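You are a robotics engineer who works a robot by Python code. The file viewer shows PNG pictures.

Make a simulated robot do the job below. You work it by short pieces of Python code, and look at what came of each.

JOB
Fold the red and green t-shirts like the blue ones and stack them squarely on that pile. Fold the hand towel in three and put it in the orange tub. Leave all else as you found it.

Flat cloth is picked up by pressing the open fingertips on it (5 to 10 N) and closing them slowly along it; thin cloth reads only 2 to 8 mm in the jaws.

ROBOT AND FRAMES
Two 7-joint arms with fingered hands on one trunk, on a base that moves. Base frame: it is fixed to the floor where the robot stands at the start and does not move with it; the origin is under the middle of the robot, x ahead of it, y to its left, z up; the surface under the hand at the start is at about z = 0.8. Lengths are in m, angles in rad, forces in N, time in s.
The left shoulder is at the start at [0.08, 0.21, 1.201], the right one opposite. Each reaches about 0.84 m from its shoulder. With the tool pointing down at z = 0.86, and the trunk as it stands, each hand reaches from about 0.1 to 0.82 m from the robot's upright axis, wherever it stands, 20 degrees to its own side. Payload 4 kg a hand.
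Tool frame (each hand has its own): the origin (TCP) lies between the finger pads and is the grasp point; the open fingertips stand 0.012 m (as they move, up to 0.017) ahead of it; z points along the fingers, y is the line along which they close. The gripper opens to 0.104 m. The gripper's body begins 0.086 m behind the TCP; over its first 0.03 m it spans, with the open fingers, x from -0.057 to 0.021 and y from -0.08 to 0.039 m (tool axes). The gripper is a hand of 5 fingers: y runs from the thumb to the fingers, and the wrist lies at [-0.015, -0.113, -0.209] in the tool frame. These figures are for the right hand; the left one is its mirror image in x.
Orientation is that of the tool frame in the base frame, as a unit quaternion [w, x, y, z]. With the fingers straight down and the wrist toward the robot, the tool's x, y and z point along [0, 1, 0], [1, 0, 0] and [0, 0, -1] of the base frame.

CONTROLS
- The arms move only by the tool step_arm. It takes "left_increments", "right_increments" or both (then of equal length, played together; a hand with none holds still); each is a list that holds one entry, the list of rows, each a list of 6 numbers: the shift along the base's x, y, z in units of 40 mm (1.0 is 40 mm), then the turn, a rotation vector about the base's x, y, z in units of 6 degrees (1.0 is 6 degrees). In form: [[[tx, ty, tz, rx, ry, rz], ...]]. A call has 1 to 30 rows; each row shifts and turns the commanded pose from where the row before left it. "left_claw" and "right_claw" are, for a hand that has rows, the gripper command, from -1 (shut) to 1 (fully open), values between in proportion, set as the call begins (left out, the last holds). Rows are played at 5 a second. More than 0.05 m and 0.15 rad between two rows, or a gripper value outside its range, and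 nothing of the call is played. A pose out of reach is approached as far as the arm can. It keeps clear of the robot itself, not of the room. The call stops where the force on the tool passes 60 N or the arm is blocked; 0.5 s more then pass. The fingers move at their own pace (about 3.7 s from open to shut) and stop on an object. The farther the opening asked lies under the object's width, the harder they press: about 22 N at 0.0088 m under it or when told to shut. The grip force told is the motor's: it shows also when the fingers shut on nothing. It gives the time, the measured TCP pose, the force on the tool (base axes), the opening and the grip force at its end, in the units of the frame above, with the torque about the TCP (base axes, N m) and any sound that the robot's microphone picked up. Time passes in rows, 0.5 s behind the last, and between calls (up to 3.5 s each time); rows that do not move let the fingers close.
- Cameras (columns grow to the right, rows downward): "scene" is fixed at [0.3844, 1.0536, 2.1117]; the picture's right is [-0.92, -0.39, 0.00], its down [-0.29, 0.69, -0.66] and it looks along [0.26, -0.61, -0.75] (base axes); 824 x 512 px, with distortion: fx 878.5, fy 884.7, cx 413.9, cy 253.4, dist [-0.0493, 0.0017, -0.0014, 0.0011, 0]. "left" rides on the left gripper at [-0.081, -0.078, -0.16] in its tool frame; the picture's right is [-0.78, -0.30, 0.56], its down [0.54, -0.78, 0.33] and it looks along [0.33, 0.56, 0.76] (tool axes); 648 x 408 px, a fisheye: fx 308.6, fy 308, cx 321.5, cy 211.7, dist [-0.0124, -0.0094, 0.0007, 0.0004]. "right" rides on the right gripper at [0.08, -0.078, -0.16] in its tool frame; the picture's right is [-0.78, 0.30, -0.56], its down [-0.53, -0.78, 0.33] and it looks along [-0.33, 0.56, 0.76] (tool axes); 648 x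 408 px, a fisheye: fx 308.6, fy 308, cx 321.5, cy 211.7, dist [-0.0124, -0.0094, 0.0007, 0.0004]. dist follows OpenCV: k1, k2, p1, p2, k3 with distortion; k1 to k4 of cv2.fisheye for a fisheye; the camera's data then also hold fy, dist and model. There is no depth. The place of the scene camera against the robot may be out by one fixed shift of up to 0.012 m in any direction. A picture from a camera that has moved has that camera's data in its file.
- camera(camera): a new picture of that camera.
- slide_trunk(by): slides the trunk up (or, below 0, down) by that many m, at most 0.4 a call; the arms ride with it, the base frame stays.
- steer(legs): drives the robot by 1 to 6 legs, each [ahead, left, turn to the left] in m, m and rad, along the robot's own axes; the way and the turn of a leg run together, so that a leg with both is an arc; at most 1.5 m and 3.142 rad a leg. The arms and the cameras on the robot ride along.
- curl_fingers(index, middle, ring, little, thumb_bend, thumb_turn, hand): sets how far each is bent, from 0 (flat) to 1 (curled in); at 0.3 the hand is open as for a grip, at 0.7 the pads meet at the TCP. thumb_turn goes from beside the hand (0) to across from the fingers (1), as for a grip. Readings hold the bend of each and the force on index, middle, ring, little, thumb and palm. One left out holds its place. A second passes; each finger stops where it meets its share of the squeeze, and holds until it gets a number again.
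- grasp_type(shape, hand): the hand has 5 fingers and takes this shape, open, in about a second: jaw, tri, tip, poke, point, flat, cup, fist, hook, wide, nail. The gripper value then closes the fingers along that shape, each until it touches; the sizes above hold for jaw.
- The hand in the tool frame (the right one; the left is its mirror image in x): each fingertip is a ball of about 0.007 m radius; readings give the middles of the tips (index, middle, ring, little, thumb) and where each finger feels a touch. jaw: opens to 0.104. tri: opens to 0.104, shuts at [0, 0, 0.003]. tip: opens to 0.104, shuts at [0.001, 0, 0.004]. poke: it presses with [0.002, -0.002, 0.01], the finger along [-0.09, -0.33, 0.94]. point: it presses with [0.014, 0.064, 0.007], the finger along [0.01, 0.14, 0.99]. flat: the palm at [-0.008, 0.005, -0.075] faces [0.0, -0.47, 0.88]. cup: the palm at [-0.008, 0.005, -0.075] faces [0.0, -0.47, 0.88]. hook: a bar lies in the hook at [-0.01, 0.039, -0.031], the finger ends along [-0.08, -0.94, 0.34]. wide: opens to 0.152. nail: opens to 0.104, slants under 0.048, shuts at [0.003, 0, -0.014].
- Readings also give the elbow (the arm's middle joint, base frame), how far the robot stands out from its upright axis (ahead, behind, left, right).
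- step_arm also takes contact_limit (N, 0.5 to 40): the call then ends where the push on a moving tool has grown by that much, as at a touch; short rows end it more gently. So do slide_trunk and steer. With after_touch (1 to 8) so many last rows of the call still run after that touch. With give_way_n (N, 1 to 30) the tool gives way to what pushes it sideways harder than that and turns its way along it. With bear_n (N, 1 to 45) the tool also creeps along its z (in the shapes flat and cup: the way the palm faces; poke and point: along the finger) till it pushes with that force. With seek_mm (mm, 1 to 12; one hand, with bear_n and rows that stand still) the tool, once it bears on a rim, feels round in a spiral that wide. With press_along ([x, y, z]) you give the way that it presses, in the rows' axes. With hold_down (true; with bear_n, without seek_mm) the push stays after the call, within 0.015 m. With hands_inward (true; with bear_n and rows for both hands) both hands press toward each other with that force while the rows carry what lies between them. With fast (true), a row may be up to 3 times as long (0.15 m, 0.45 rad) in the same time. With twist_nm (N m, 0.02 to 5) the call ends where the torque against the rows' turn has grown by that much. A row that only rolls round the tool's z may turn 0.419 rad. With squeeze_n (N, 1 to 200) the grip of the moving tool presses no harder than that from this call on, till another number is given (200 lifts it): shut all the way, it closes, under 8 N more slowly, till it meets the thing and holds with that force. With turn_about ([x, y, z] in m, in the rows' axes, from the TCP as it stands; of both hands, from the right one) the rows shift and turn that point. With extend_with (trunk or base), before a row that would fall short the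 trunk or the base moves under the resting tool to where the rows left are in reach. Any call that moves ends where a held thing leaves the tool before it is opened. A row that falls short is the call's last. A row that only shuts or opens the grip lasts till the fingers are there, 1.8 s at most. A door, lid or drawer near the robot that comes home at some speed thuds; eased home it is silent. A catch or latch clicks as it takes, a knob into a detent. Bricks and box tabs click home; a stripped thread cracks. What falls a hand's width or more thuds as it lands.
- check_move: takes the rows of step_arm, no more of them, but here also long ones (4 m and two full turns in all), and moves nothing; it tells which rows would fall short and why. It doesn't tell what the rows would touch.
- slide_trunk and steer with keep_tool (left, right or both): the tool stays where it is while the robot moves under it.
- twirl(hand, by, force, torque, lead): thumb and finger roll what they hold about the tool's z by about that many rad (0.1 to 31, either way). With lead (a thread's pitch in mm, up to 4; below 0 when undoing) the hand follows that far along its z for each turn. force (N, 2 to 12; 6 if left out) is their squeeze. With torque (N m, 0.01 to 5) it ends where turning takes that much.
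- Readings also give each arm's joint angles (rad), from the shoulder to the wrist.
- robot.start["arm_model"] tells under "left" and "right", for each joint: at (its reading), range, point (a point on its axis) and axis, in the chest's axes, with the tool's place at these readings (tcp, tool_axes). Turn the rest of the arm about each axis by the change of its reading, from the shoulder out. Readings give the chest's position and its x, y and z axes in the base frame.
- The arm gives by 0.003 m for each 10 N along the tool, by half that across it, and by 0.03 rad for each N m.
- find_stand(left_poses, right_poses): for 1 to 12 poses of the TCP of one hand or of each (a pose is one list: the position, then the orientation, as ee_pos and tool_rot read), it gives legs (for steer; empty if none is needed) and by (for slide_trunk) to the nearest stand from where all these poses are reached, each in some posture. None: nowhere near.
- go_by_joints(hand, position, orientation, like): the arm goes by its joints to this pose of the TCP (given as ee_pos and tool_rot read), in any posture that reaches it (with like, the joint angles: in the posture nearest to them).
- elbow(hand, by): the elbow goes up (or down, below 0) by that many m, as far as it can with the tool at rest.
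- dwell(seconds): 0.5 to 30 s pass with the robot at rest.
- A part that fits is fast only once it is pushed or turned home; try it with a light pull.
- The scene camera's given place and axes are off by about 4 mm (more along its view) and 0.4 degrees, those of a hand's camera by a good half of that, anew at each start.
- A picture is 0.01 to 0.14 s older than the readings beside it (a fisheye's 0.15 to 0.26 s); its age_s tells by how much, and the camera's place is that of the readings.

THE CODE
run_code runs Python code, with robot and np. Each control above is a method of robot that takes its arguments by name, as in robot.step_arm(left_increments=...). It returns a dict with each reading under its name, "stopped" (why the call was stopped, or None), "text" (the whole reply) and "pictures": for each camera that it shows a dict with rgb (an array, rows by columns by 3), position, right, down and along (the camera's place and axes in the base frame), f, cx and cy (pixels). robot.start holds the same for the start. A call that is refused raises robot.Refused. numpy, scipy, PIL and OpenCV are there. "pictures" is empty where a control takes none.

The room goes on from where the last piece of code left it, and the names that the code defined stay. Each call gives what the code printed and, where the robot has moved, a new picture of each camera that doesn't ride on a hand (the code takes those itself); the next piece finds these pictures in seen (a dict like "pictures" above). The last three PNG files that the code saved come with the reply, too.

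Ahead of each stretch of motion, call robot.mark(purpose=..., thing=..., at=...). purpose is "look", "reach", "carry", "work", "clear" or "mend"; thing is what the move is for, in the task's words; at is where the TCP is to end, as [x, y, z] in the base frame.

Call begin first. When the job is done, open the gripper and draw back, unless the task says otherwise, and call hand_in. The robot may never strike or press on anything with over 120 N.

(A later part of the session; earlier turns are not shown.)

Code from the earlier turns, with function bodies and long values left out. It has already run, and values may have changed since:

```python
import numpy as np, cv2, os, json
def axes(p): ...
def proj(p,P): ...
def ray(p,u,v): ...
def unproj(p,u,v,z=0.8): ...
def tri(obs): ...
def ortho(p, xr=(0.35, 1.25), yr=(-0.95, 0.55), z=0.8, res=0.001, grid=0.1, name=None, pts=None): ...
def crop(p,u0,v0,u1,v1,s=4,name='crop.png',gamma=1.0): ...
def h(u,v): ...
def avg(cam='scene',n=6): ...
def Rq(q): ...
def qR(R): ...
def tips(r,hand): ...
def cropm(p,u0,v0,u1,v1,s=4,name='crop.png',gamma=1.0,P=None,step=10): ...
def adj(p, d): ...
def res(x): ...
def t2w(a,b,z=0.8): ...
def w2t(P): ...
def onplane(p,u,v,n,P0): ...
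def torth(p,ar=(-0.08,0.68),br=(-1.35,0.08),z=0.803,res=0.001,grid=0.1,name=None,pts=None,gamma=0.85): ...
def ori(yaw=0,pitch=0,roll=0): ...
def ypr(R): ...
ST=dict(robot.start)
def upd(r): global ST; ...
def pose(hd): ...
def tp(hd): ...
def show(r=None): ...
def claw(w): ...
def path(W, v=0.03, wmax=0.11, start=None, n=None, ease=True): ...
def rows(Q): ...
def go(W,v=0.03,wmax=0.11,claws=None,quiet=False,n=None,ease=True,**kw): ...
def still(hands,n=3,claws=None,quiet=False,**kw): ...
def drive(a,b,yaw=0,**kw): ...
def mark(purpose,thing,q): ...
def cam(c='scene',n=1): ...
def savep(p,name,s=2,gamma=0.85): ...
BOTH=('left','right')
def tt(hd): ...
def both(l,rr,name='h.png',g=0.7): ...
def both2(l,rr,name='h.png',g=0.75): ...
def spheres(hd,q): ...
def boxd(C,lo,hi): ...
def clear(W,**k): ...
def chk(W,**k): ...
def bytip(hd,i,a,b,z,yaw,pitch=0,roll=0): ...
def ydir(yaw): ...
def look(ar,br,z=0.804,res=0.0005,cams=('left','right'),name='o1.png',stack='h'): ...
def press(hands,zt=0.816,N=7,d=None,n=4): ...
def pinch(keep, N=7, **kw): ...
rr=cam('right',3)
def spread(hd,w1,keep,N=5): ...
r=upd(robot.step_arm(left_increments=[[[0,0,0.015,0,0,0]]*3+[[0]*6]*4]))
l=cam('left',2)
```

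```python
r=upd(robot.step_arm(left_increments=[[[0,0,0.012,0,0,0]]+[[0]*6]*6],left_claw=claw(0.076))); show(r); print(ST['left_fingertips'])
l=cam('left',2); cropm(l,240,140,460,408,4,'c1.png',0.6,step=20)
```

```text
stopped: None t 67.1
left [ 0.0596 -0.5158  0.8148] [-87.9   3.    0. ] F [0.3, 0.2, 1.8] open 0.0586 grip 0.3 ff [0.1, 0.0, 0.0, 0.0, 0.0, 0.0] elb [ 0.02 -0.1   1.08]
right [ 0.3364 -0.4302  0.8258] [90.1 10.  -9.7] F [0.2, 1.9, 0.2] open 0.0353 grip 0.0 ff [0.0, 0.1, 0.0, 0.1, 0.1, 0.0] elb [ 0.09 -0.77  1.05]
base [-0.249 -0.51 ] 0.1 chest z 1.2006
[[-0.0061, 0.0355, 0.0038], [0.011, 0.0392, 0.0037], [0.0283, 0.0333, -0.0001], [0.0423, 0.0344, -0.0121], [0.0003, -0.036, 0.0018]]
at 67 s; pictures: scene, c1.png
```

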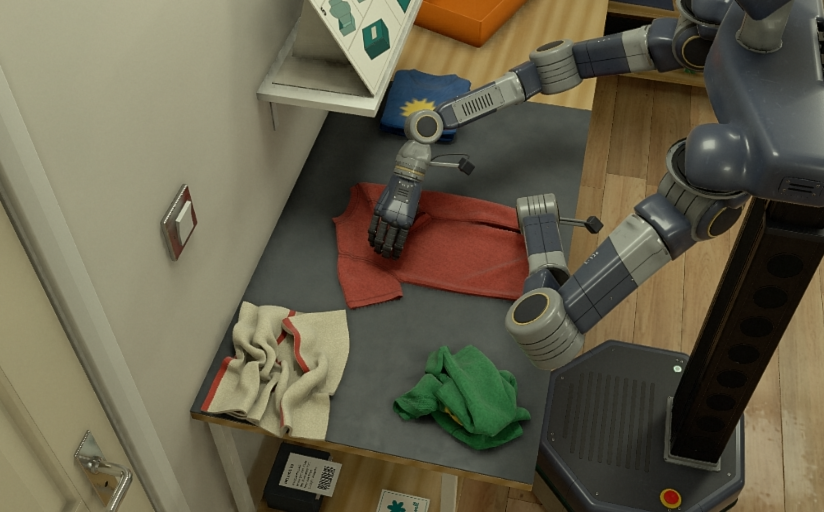

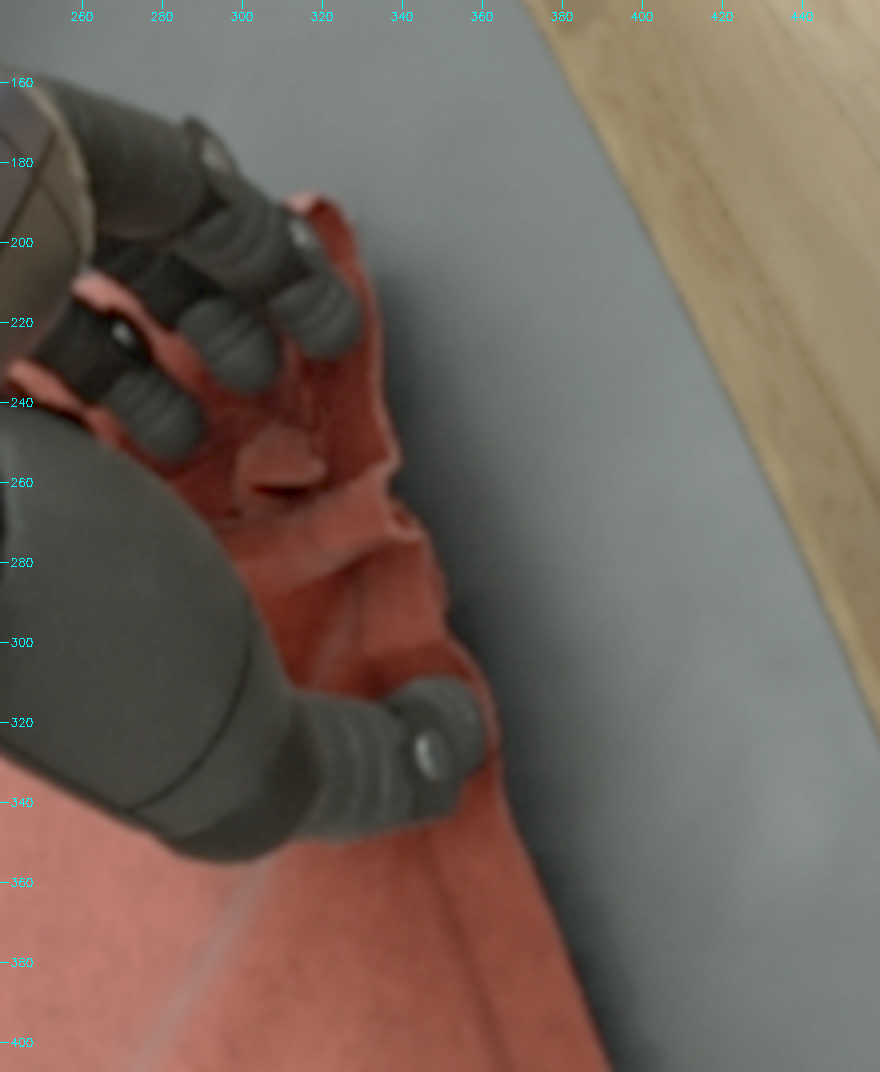

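```python
r=upd(robot.step_arm(left_increments=[[[0,0,0.008,0,0,0]]+[[0]*6]*6],left_claw=claw(0.088))); show(r); print(ST['left_fingertips'])
l=cam('left',2); cropm(l,240,140,460,408,4,'c1.png',0.6,step=20)
look((-0.02,0.25),(-0.68,-0.33),z=0.806,cams=('left','scene'))
```

```text
stopped: None t 69.4
left [ 0.0595 -0.516   0.8153] [-87.9   2.8   0.1] F [0.4, -0.2, 2.1] open 0.0871 grip 0.8 ff [0.1, 0.0, 0.0, 0.0, 0.1, 0.0] elb [ 0.02 -0.1   1.08]
right [ 0.3364 -0.4303  0.8257] [90.1 10.  -9.7] F [0.2, 1.8, 0.4] open 0.0353 grip 0.0 ff [0.1, 0.0, 0.0, 0.0, 0.0, 0.0] elb [ 0.09 -0.77  1.05]
base [-0.249 -0.51 ] 0.1 chest z 1.2006
[[-0.006, 0.0495, 0.0052], [0.0111, 0.0498, 0.0041], [0.0282, 0.0447, 0.0002], [0.0426, 0.0464, -0.013], [0.0, -0.0492, 0.0038]]
at 69 s; pictures: scene, c1.png, o1.png
```

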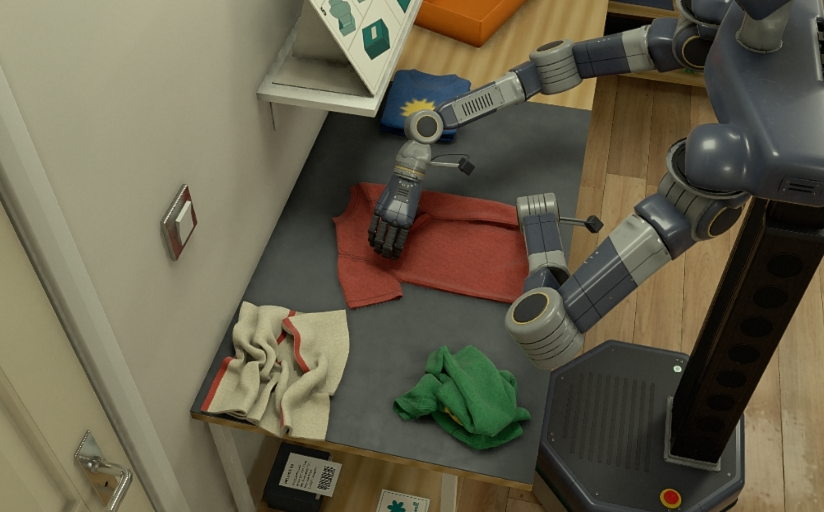

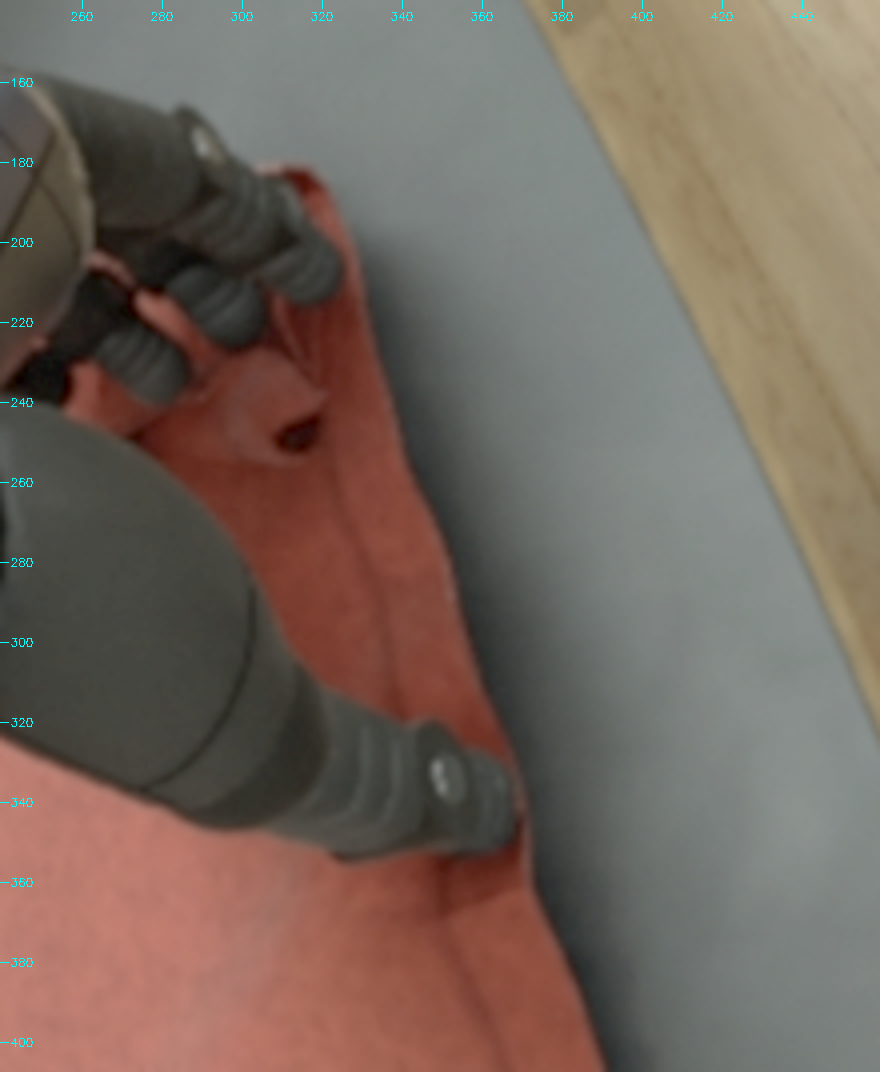

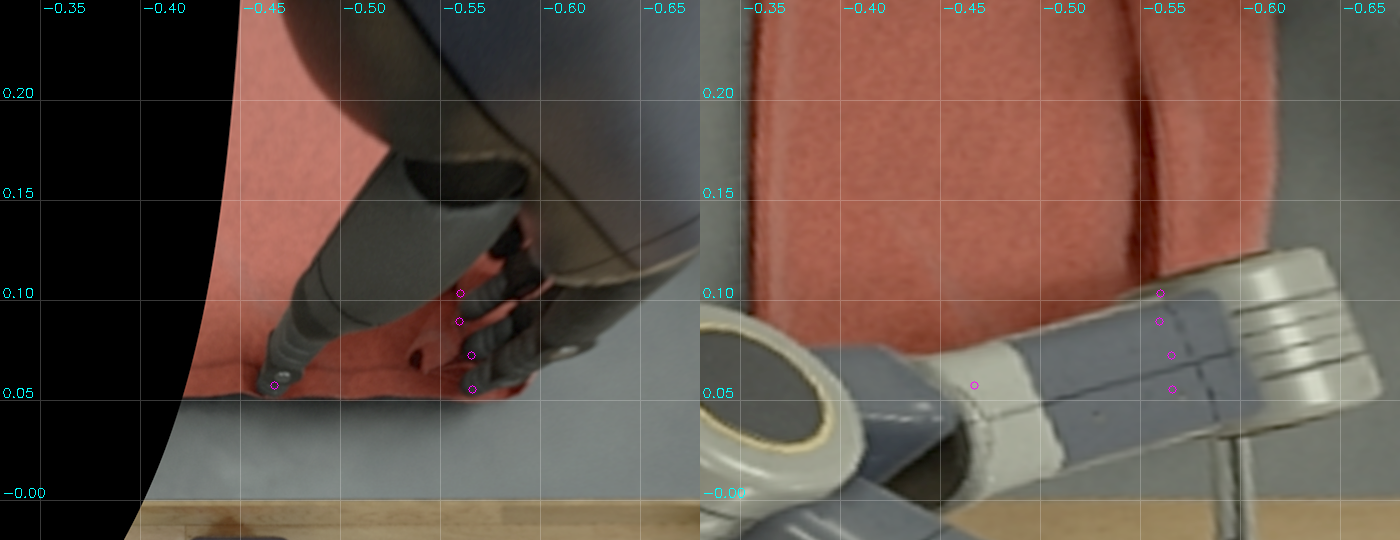

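```python
wl,wr=0.026,0.021
gl=np.array([0.383,-0.290])+ydir(-80)*(wl/2+0.007)
gr=np.array([0.055,-0.359])-ydir(122)*(wr/2+0.007)
W={'left':[(0.06,-0.505,0.86,-86,3,0),(0.12,-0.36,0.91,-75,0,0),(0.28,-0.29,0.90,-72,0,0),(0.37,-0.305,0.865,-78,0,0),(*gl,0.835,-80,0,0)],
   'right':[(0.325,-0.44,0.86,90,10,-10),(0.25,-0.53,0.89,92,6,-6),(0.11,-0.52,0.885,103,2,-2),(0.07,-0.41,0.86,117,0,0),(*gr,0.832,122,0,0)]}
ok=chk(W,v=0.038); print(gl,gr)
mark('reach','red t-shirt',(*gl,0.813))
if ok:
    r=go(W,v=0.038,claws={'left':claw(wl),'right':claw(wr)})
    look([(0.22,0.52),(-0.02,0.28)],[(-0.6,-0.22),(-0.66,-0.28)])
    s=cam(n=2); torth(s,ar=(0.0,0.55),br=(-0.85,-0.2),z=0.806,res=0.0006,grid=0.05,gamma=0.7,name='o2.png')
```

```text
clear {'left': {'shelf': np.float64(0.174), 'wall': np.float64(0.153), 'table': np.float64(0.037)}, 'right': {'shelf': np.float64(0.027), 'wall': np.float64(0.219), 'table': np.float64(0.052)}, 'hands': np.float64(0.074)}
17 rows: every row is in reach
[ 0.38647296 -0.30969616] [ 0.06427359 -0.37384084]
stopped: stopped in row 3 (left hand): the held thing left the tool; the commanded pose is now the measured one t 70.9
left [ 0.0626 -0.4904  0.8706] [-84.6   2.8  -0.1] F [0.0, 0.2, -0.2] open 0.0307 grip 8.3 ff [0.0, 0.1, 0.0, 0.0, 0.1, 0.1] elb [ 0.01 -0.07  1.11]
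right [ 0.3173 -0.4513  0.8675] [ 89.9   9.7 -10.1] F [0.7, 0.4, -1.2] open 0.0226 grip 0.0 ff [0.0, 0.1, 0.0, 0.0, 0.0, 0.0] elb [ 0.08 -0.81  1.06]
base [-0.249 -0.51 ] 0.1 chest z 1.2006
at 71 s; pictures: scene, o1.png, o2.png
```

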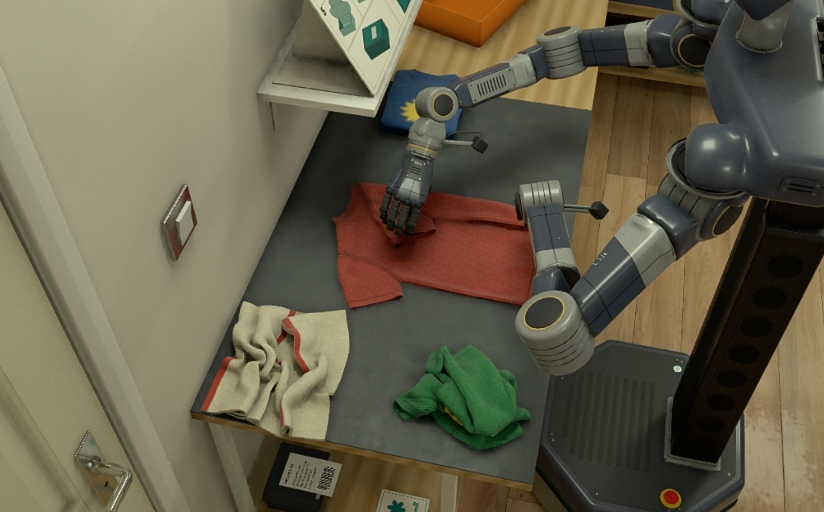

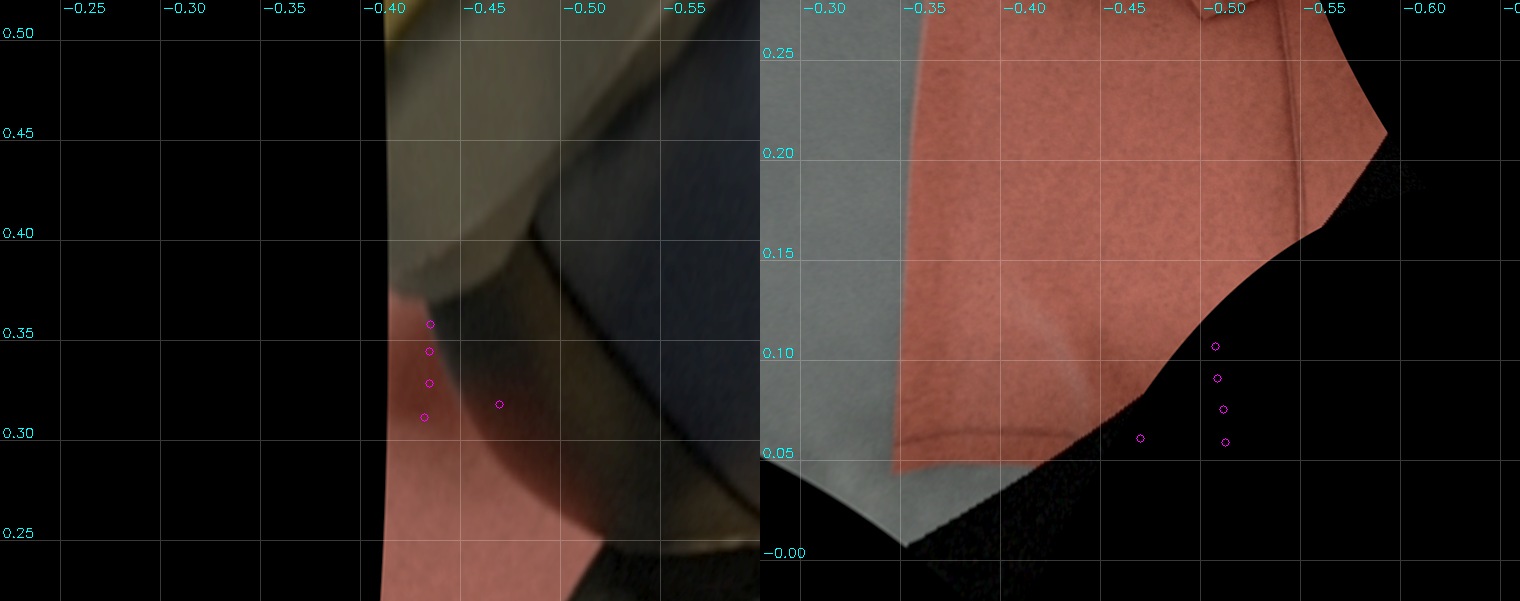

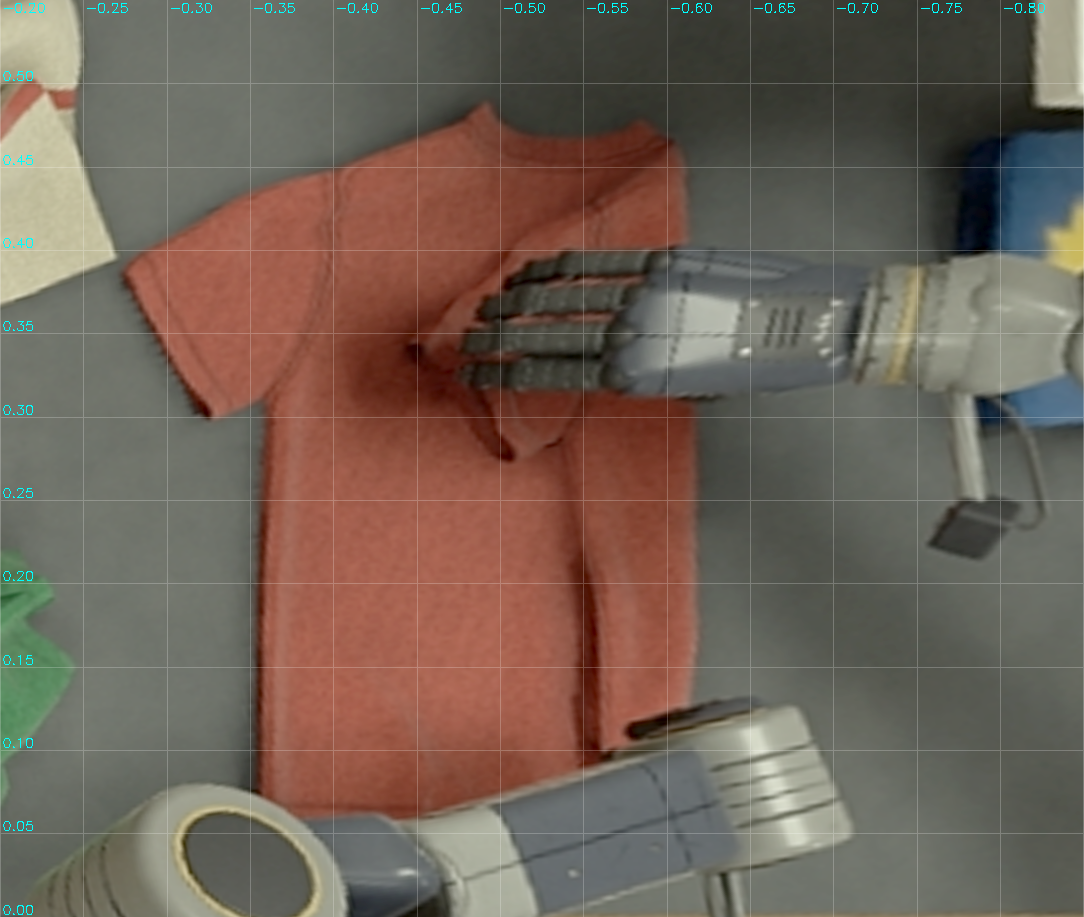

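```python
gr=np.array([0.049,-0.351])-ydir(122)*(wr/2+0.007)
W={'left':[(0.12,-0.36,0.91,-75,0,0),(0.28,-0.29,0.90,-72,0,0),(0.37,-0.305,0.865,-78,0,0),(*gl,0.835,-80,0,0)],
   'right':[(0.25,-0.53,0.89,92,6,-6),(0.11,-0.52,0.885,103,2,-2),(0.07,-0.41,0.86,117,0,0),(*gr,0.832,122,0,0)]}
ok=chk(W,v=0.038); print(gl,gr)
if ok:
    r=go(W,v=0.038,claws={'left':claw(wl),'right':claw(wr)})
    look([(0.22,0.52),(-0.02,0.28)],[(-0.6,-0.22),(-0.66,-0.28)])
    l=cam('left'); rr=cam('right'); both2(l,rr)
```

```text
clear {'left': {'shelf': np.float64(0.175), 'wall': np.float64(0.153), 'table': np.float64(0.055)}, 'right': {'shelf': np.float64(0.029), 'wall': np.float64(0.239), 'table': np.float64(0.052)}, 'hands': np.float64(0.075)}
16 rows: every row is in reach
[ 0.38647296 -0.30969616] [ 0.05827359 -0.36584084]
stopped: None t 75.3
left [ 0.3866 -0.3101  0.8346] [-79.9   0.    0.1] F [-0.2, 0.0, 0.3] open 0.0264 grip 0.0 ff [0.0, 0.0, 0.0, 0.0, 0.0, 0.0] elb [ 0.09 -0.17  1.11]
right [ 0.0583 -0.3652  0.832 ] [ 1.221e+02 -1.000e-01  1.000e-01] F [-0.2, 0.1, 1.9] open 0.0226 grip 0.1 ff [0.0, 0.0, 0.1, 0.1, 0.1, 0.0] elb [ 0.09 -0.75  1.05]
base [-0.249 -0.51 ] 0.1 chest z 1.2005
at 75 s; pictures: scene, o1.png, h.png
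```

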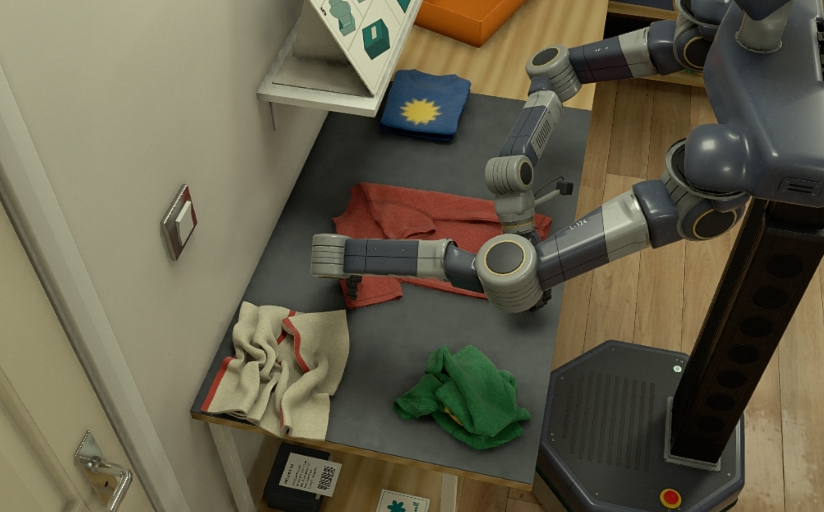

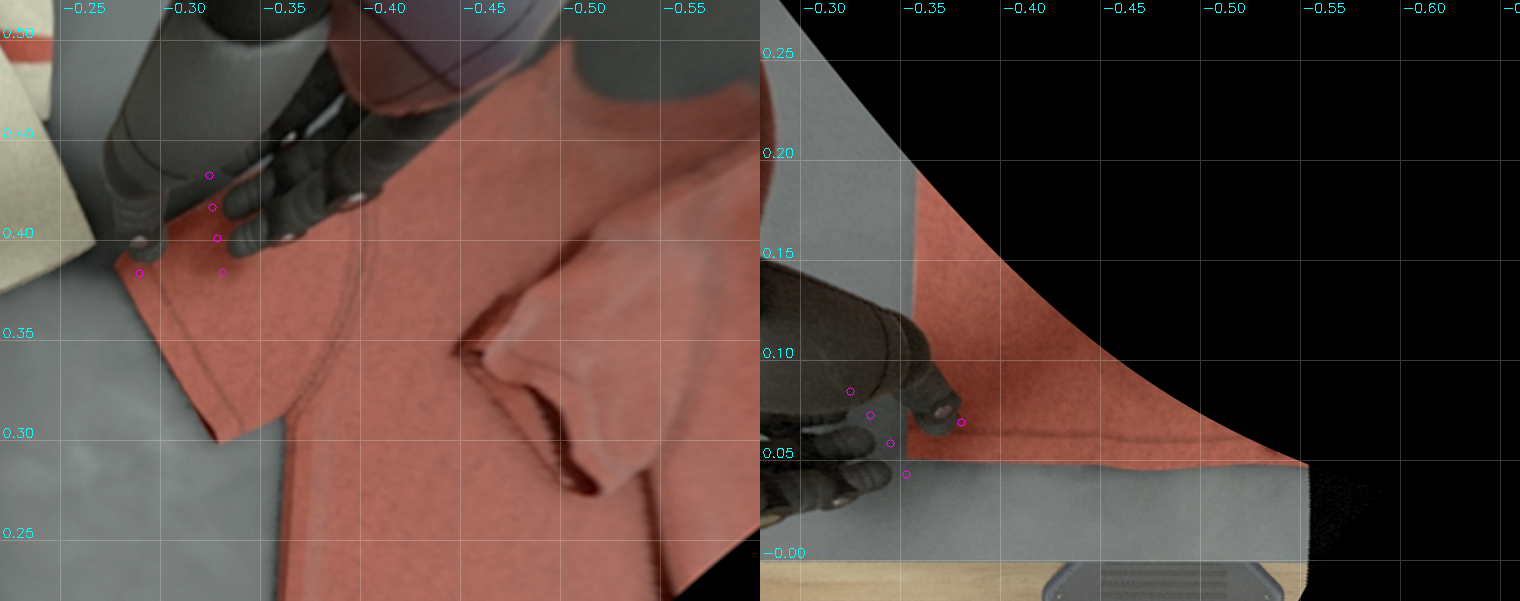

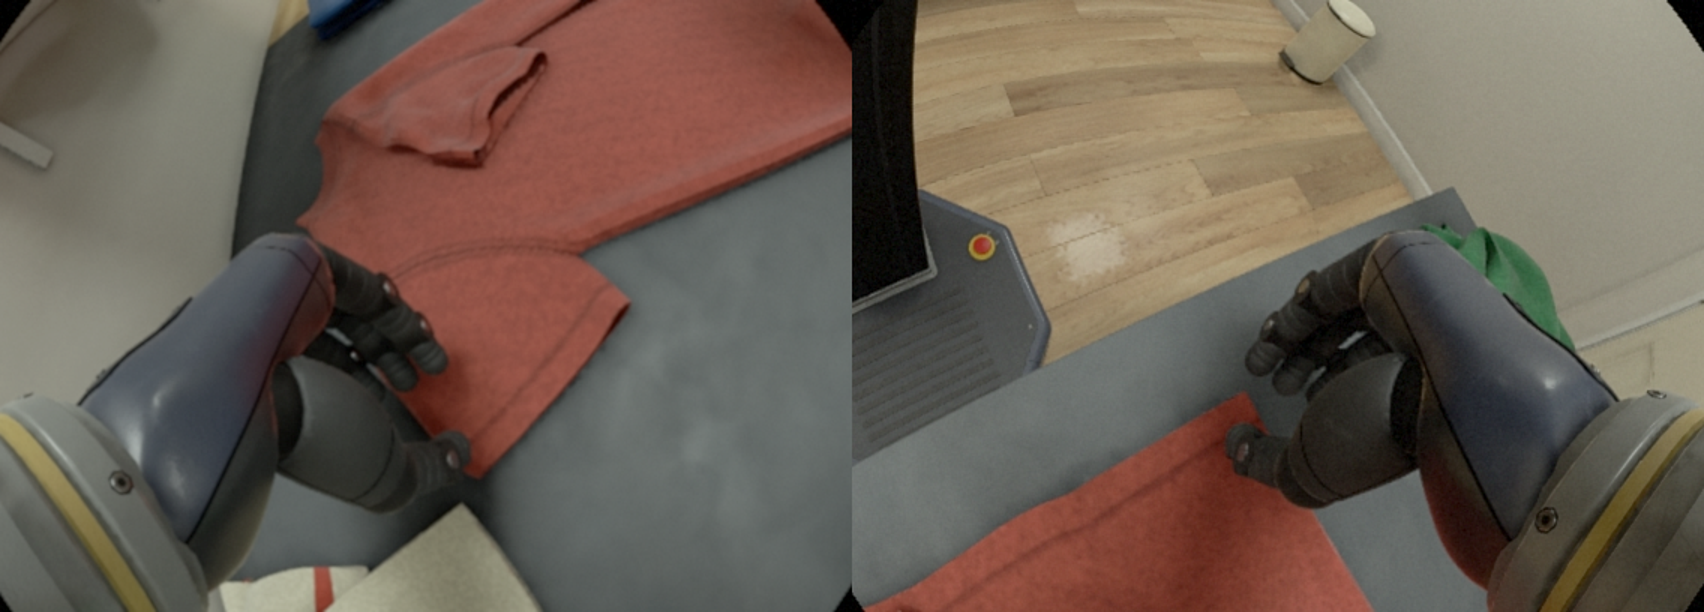

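```python
r=press(BOTH,d={'left':(-0.001,0.002),'right':(0.007,-0.009)}); show(r)
r=pinch({'left':1,'right':-1})
l=cam('left'); rr=cam('right'); both(l,rr)
```

```text
stopped: None t 77.0
left [ 0.3864 -0.3085  0.8132] [-79.8   0.    0.2] F [-1.1, 0.8, 8.6] open 0.0273 grip 0.0 ff [0.0, 0.1, 0.0, 0.0, 0.0, 0.1] elb [ 0.09 -0.18  1.1 ]
right [ 0.0647 -0.3751  0.8116] [122.1  -0.3  -0. ] F [0.4, -0.9, 4.7] open 0.0226 grip 5.7 ff [0.0, 0.0, 0.1, 0.0, 0.0, 0.0] elb [ 0.08 -0.76  1.04]
base [-0.249 -0.51 ] 0.1 chest z 1.2005
stopped: None t 79.1
left [ 0.3887 -0.3217  0.8138] [-79.9   0.    0.2] F [-1.4, 0.9, 4.9] open 0.0 grip 21.7 ff [0.0, 0.1, 0.0, 0.0, 0.1, 0.0] elb [ 0.09 -0.19  1.1 ]
right [ 0.0706 -0.382   0.8117] [1.221e+02 4.000e-01 1.000e-01] F [-0.6, 3.3, 8.9] open 0.004 grip 21.2 ff [8.6, 0.0, 0.0, 0.0, 0.0, 0.0] elb [ 0.08 -0.77  1.04]
base [-0.249 -0.51 ] 0.1 chest z 1.2005
at 79 s; pictures: scene, h.png
```

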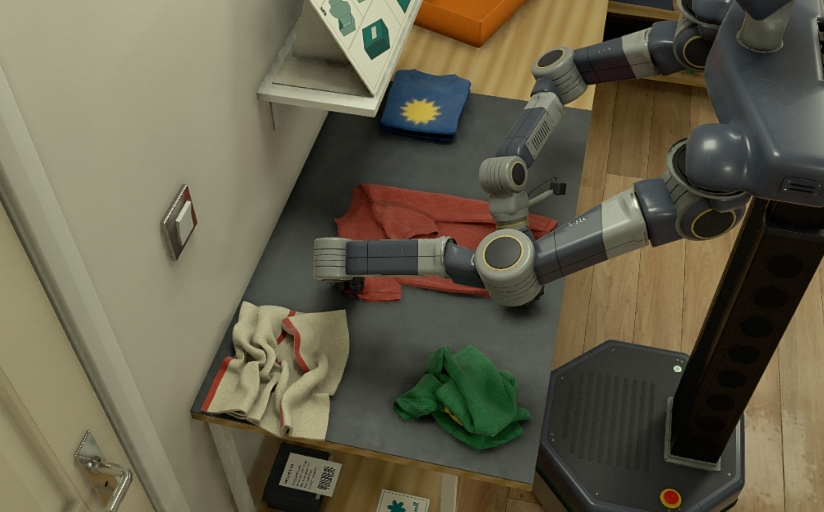

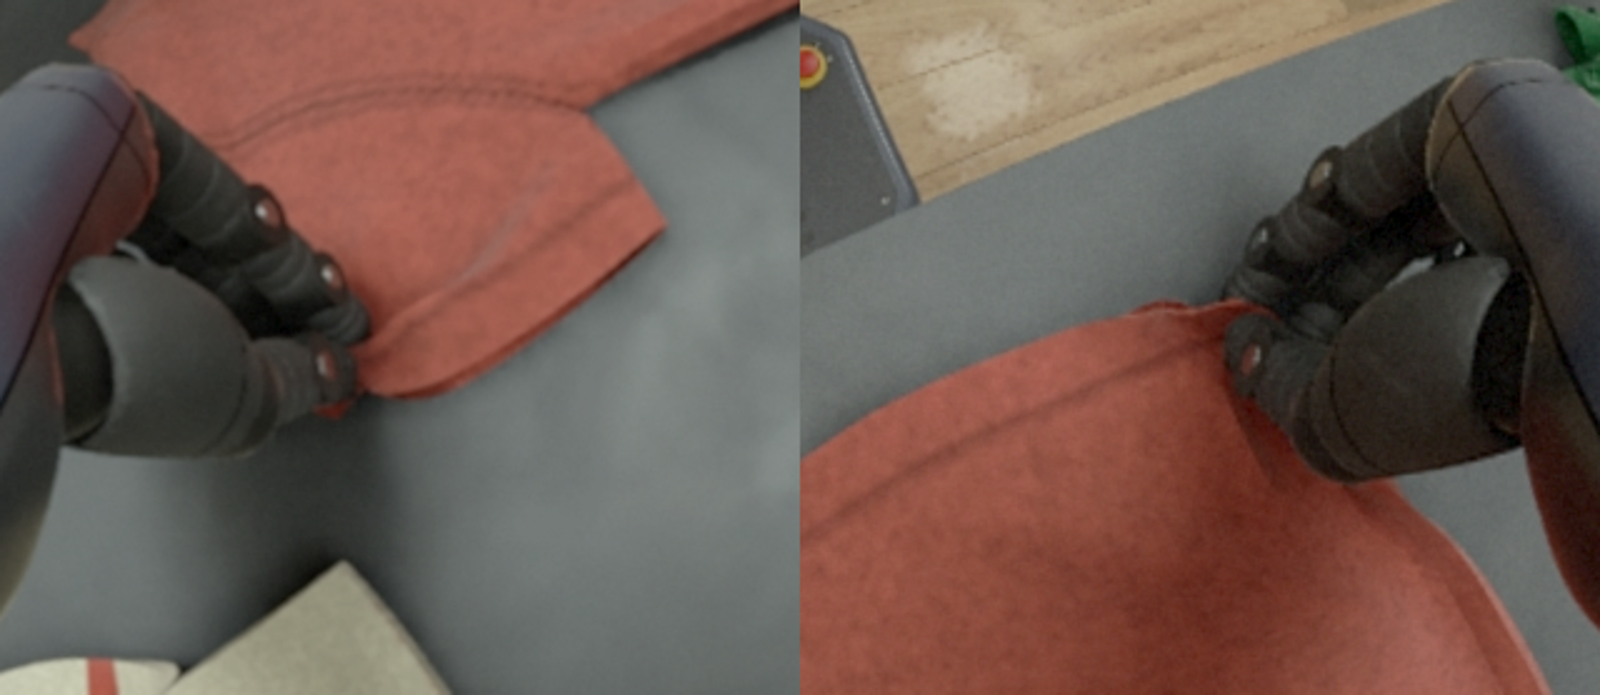

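```python
W={'left':[(0.387,-0.345,0.865,-82,0,8),(0.385,-0.43,0.905,-88,0,18),(0.383,-0.505,0.88,-94,0,22),(0.382,-0.541,0.838,-98,0,20)],
   'right':[(0.070,-0.392,0.830,116,8,0),(0.068,-0.418,0.846,98,25,0),(0.067,-0.441,0.842,78,42,0),(0.067,-0.452,0.834,66,50,0)]}
ok=chk(W,v=0.02,wmax=0.1)
mark('work','red t-shirt',W['left'][-1])
if ok:
    r=go({k:v[:2] for k,v in W.items()},v=0.02,wmax=0.1)
    l=cam('left'); rr=cam('right'); both2(l,rr)
```

```text
clear {'left': {'shelf': np.float64(0.024), 'wall': np.float64(0.152), 'table': np.float64(0.034)}, 'right': {'shelf': np.float64(0.18), 'wall': np.float64(0.389), 'table': np.float64(0.014)}, 'hands': np.float64(0.139)}
18 rows: every row is in reach
stopped: None t 81.8
left [ 0.3841 -0.4302  0.9023] [-87.9  -0.2  17.8] F [-0.1, -0.4, -1.5] open 0.0 grip 22.4 ff [0.1, 0.0, 0.0, 0.0, 0.0, 0.0] elb [ 0.08 -0.15  1.14]
right [ 0.0689 -0.4209  0.8419] [97.9 24.6  0. ] F [0.3, 0.2, 0.7] open 0.0015 grip 22.3 ff [0.1, 0.0, 0.1, 0.0, 0.1, 0.0] elb [-0.05 -0.86  0.96]
base [-0.249 -0.51 ] 0.1 chest z 1.2002
at 82 s; pictures: scene, h.png
```

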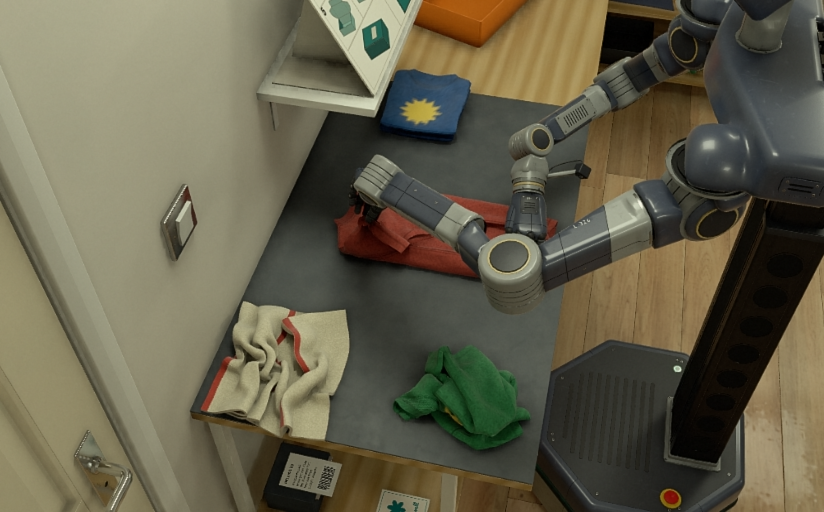

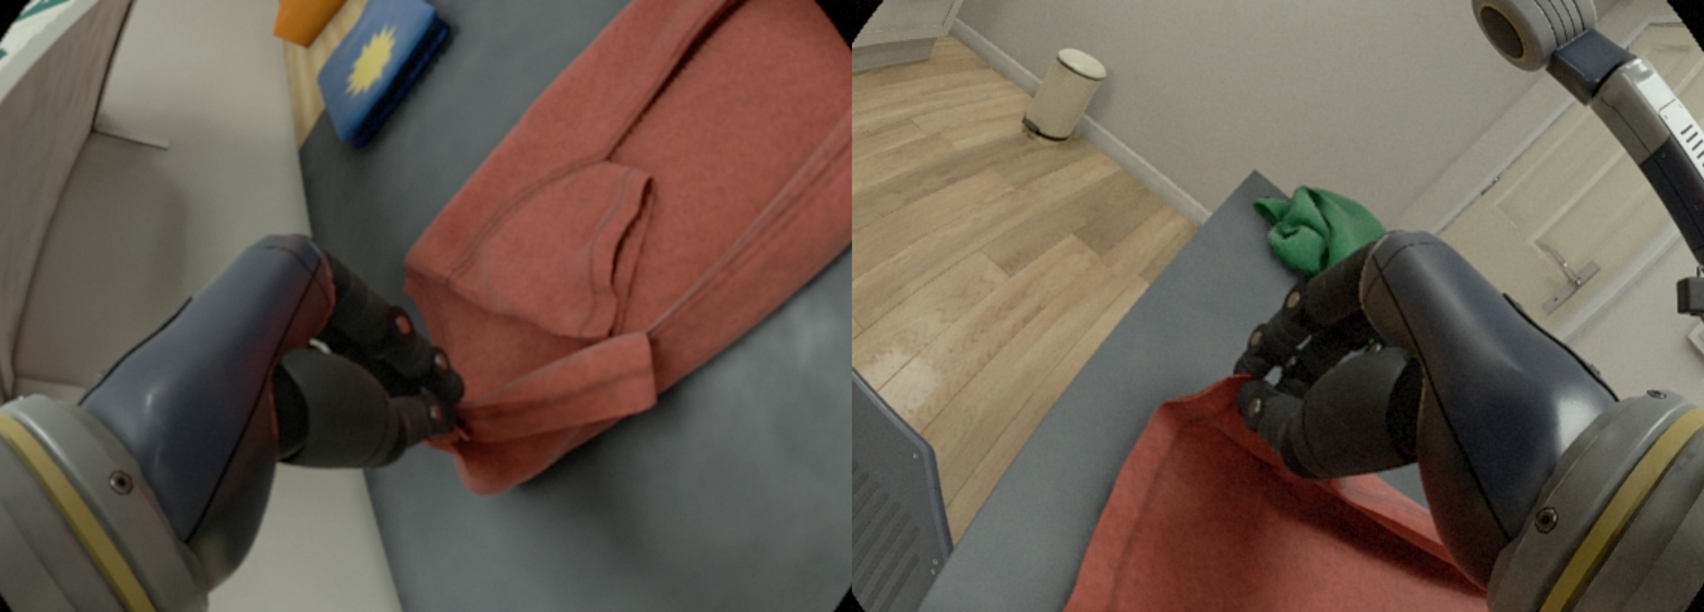

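```python
W2={'left':W['left'][2:],'right':[(0.068,-0.444,0.842,80,38,0),(0.068,-0.458,0.834,68,46,0)]}
r=go(W2,v=0.02,wmax=0.1)
l=cam('left'); rr=cam('right'); both2(l,rr)
look((0.0,0.52),(-0.68,-0.34),z=0.808,res=0.0006,cams=('left','right','scene'))
```

```text
stopped: None t 84.7
left [ 0.382  -0.5408  0.8377] [-98.2   0.1  20. ] F [-0.7, -0.6, 0.1] open 0.0 grip 21.9 ff [0.0, 0.0, 0.0, 0.0, 0.1, 0.0] elb [ 0.11 -0.24  1.1 ]
right [ 0.0674 -0.4587  0.8336] [67.9 45.8  0.1] F [-0.5, 1.1, -0.5] open 0.0015 grip 21.9 ff [0.0, 0.0, 0.1, 0.0, 0.0, 0.1] elb [-0.22 -0.88  0.95]
base [-0.249 -0.51 ] 0.1 chest z 1.2007
at 85 s; pictures: scene, h.png, o1.png
```

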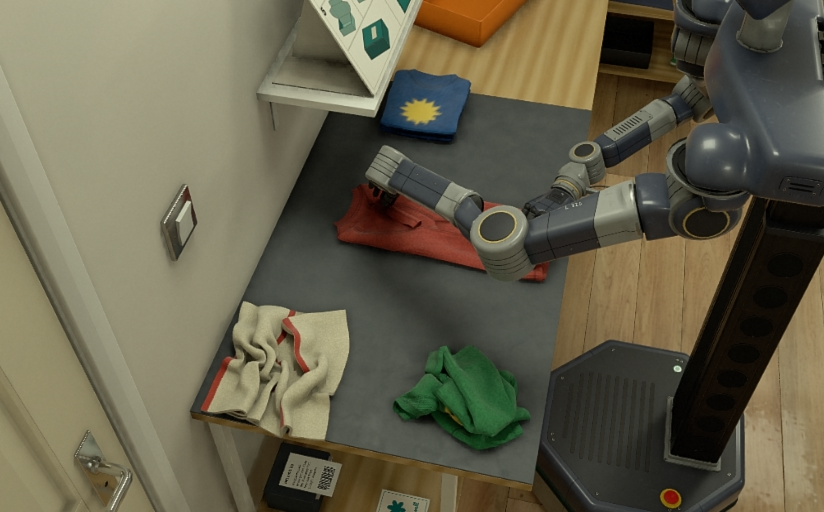

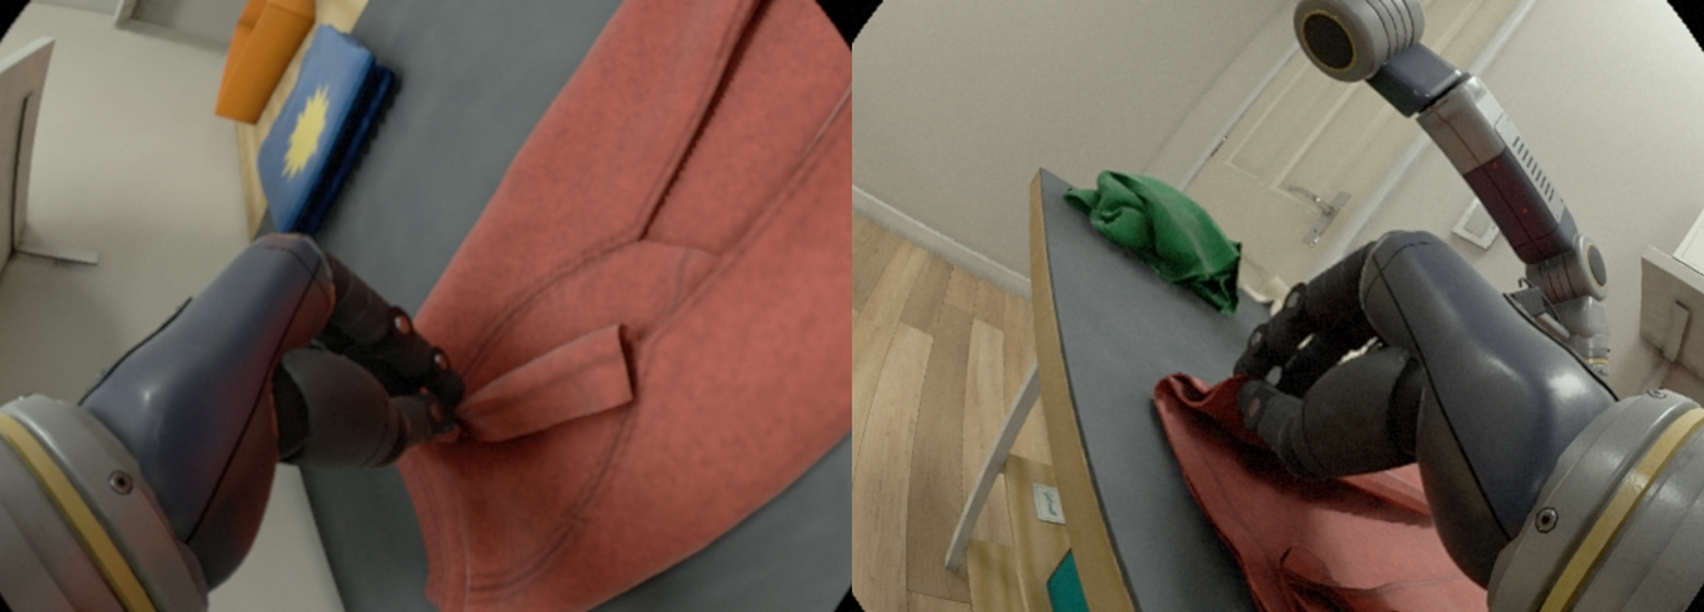

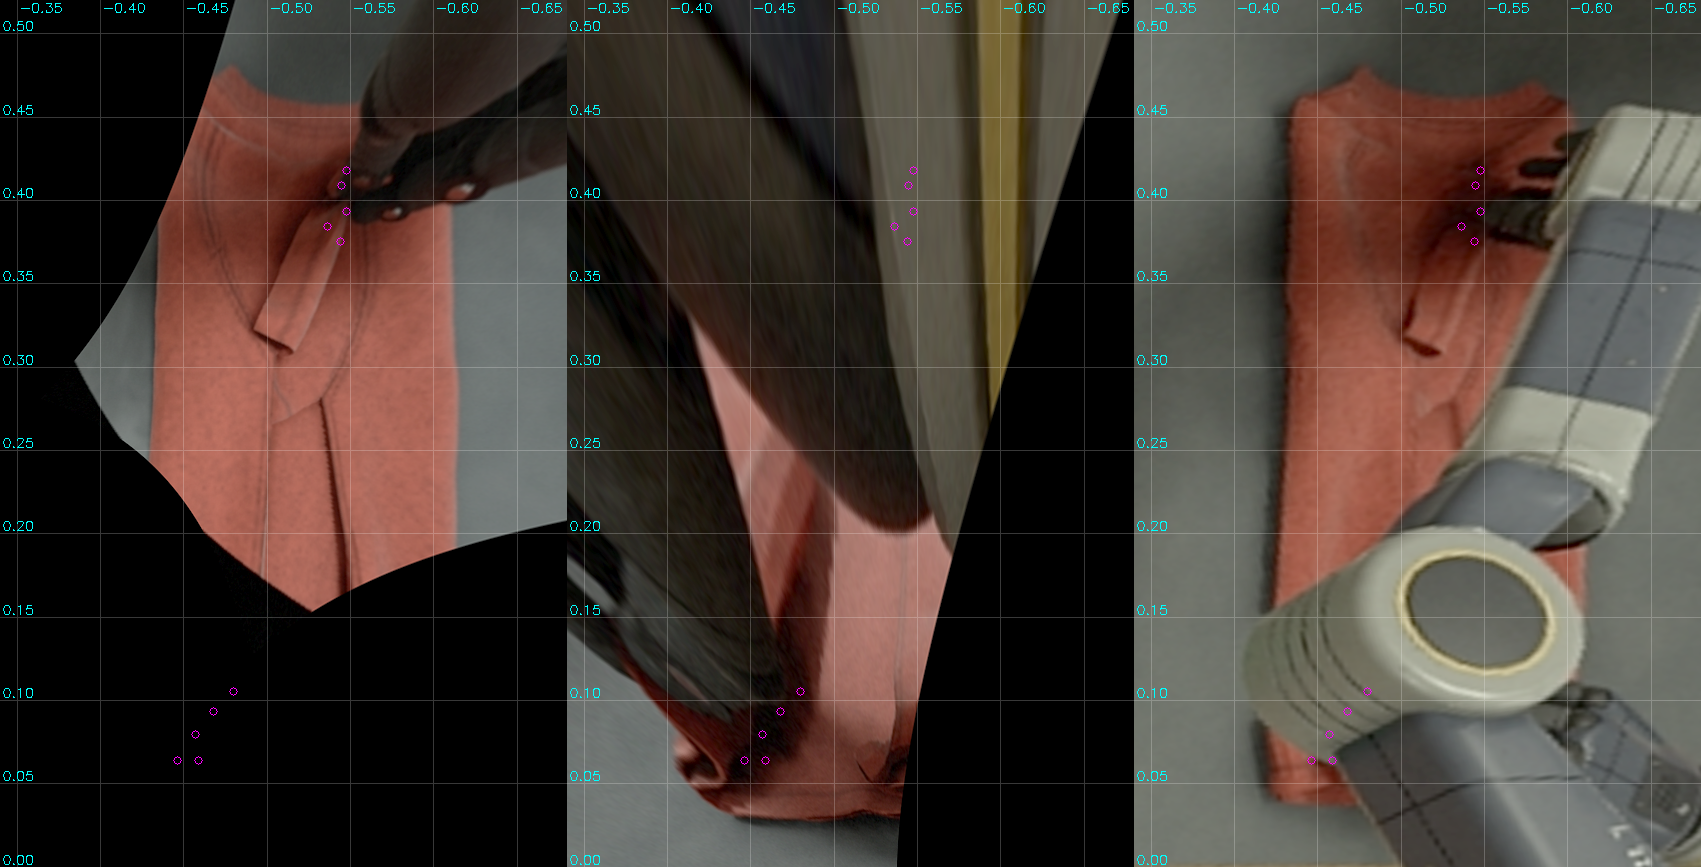

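```python
mark('clear','red t-shirt',(0.372,-0.605,0.84))
W={'left':[(0.381,-0.552,0.836,-98,2,20)],'right':[(0.064,-0.462,0.837,68,46,0)]}
r=go(W,n=4,ease=False,claws={'left':claw(0.026),'right':claw(0.02)},quiet=True)
W={'left':[(0.376,-0.58,0.835,-96,5,20),(0.370,-0.612,0.838,-92,8,20)],'right':[(0.060,-0.483,0.841,68,44,0),(0.056,-0.51,0.86,66,38,0)]}
ok=chk(W,v=0.014)
if ok: r=go(W,v=0.014)
l=cam('left'); rr=cam('right'); both2(l,rr)
look((0.0,0.52),(-0.68,-0.34),z=0.808,res=0.0006,cams=('left','right','scene'))
```

```text
clear {'left': {'shelf': np.float64(0.025), 'wall': np.float64(0.19), 'table': np.float64(0.06)}, 'right': {'shelf': np.float64(0.323), 'wall': np.float64(0.496), 'table': np.float64(0.023)}, 'hands': np.float64(0.114)}
6 rows: every row is in reach
stopped: None t 88.2
left [ 0.3696 -0.612   0.8383] [-92.1   7.5  19.8] F [1.1, -0.9, -0.2] open 0.0254 grip 0.0 ff [0.0, 0.0, 0.0, 0.0, 0.0, 0.0] elb [ 0.1  -0.26  1.08]
right [ 0.0561 -0.5098  0.8606] [65.9 38.1 -0.1] F [-0.5, 0.9, -0.8] open 0.0201 grip 0.1 ff [0.1, 0.0, 0.0, 0.0, 0.1, 0.0] elb [-0.17 -0.96  1.03]
base [-0.249 -0.51 ] 0.1 chest z 1.2009
at 88 s; pictures: scene, h.png, o1.png
```

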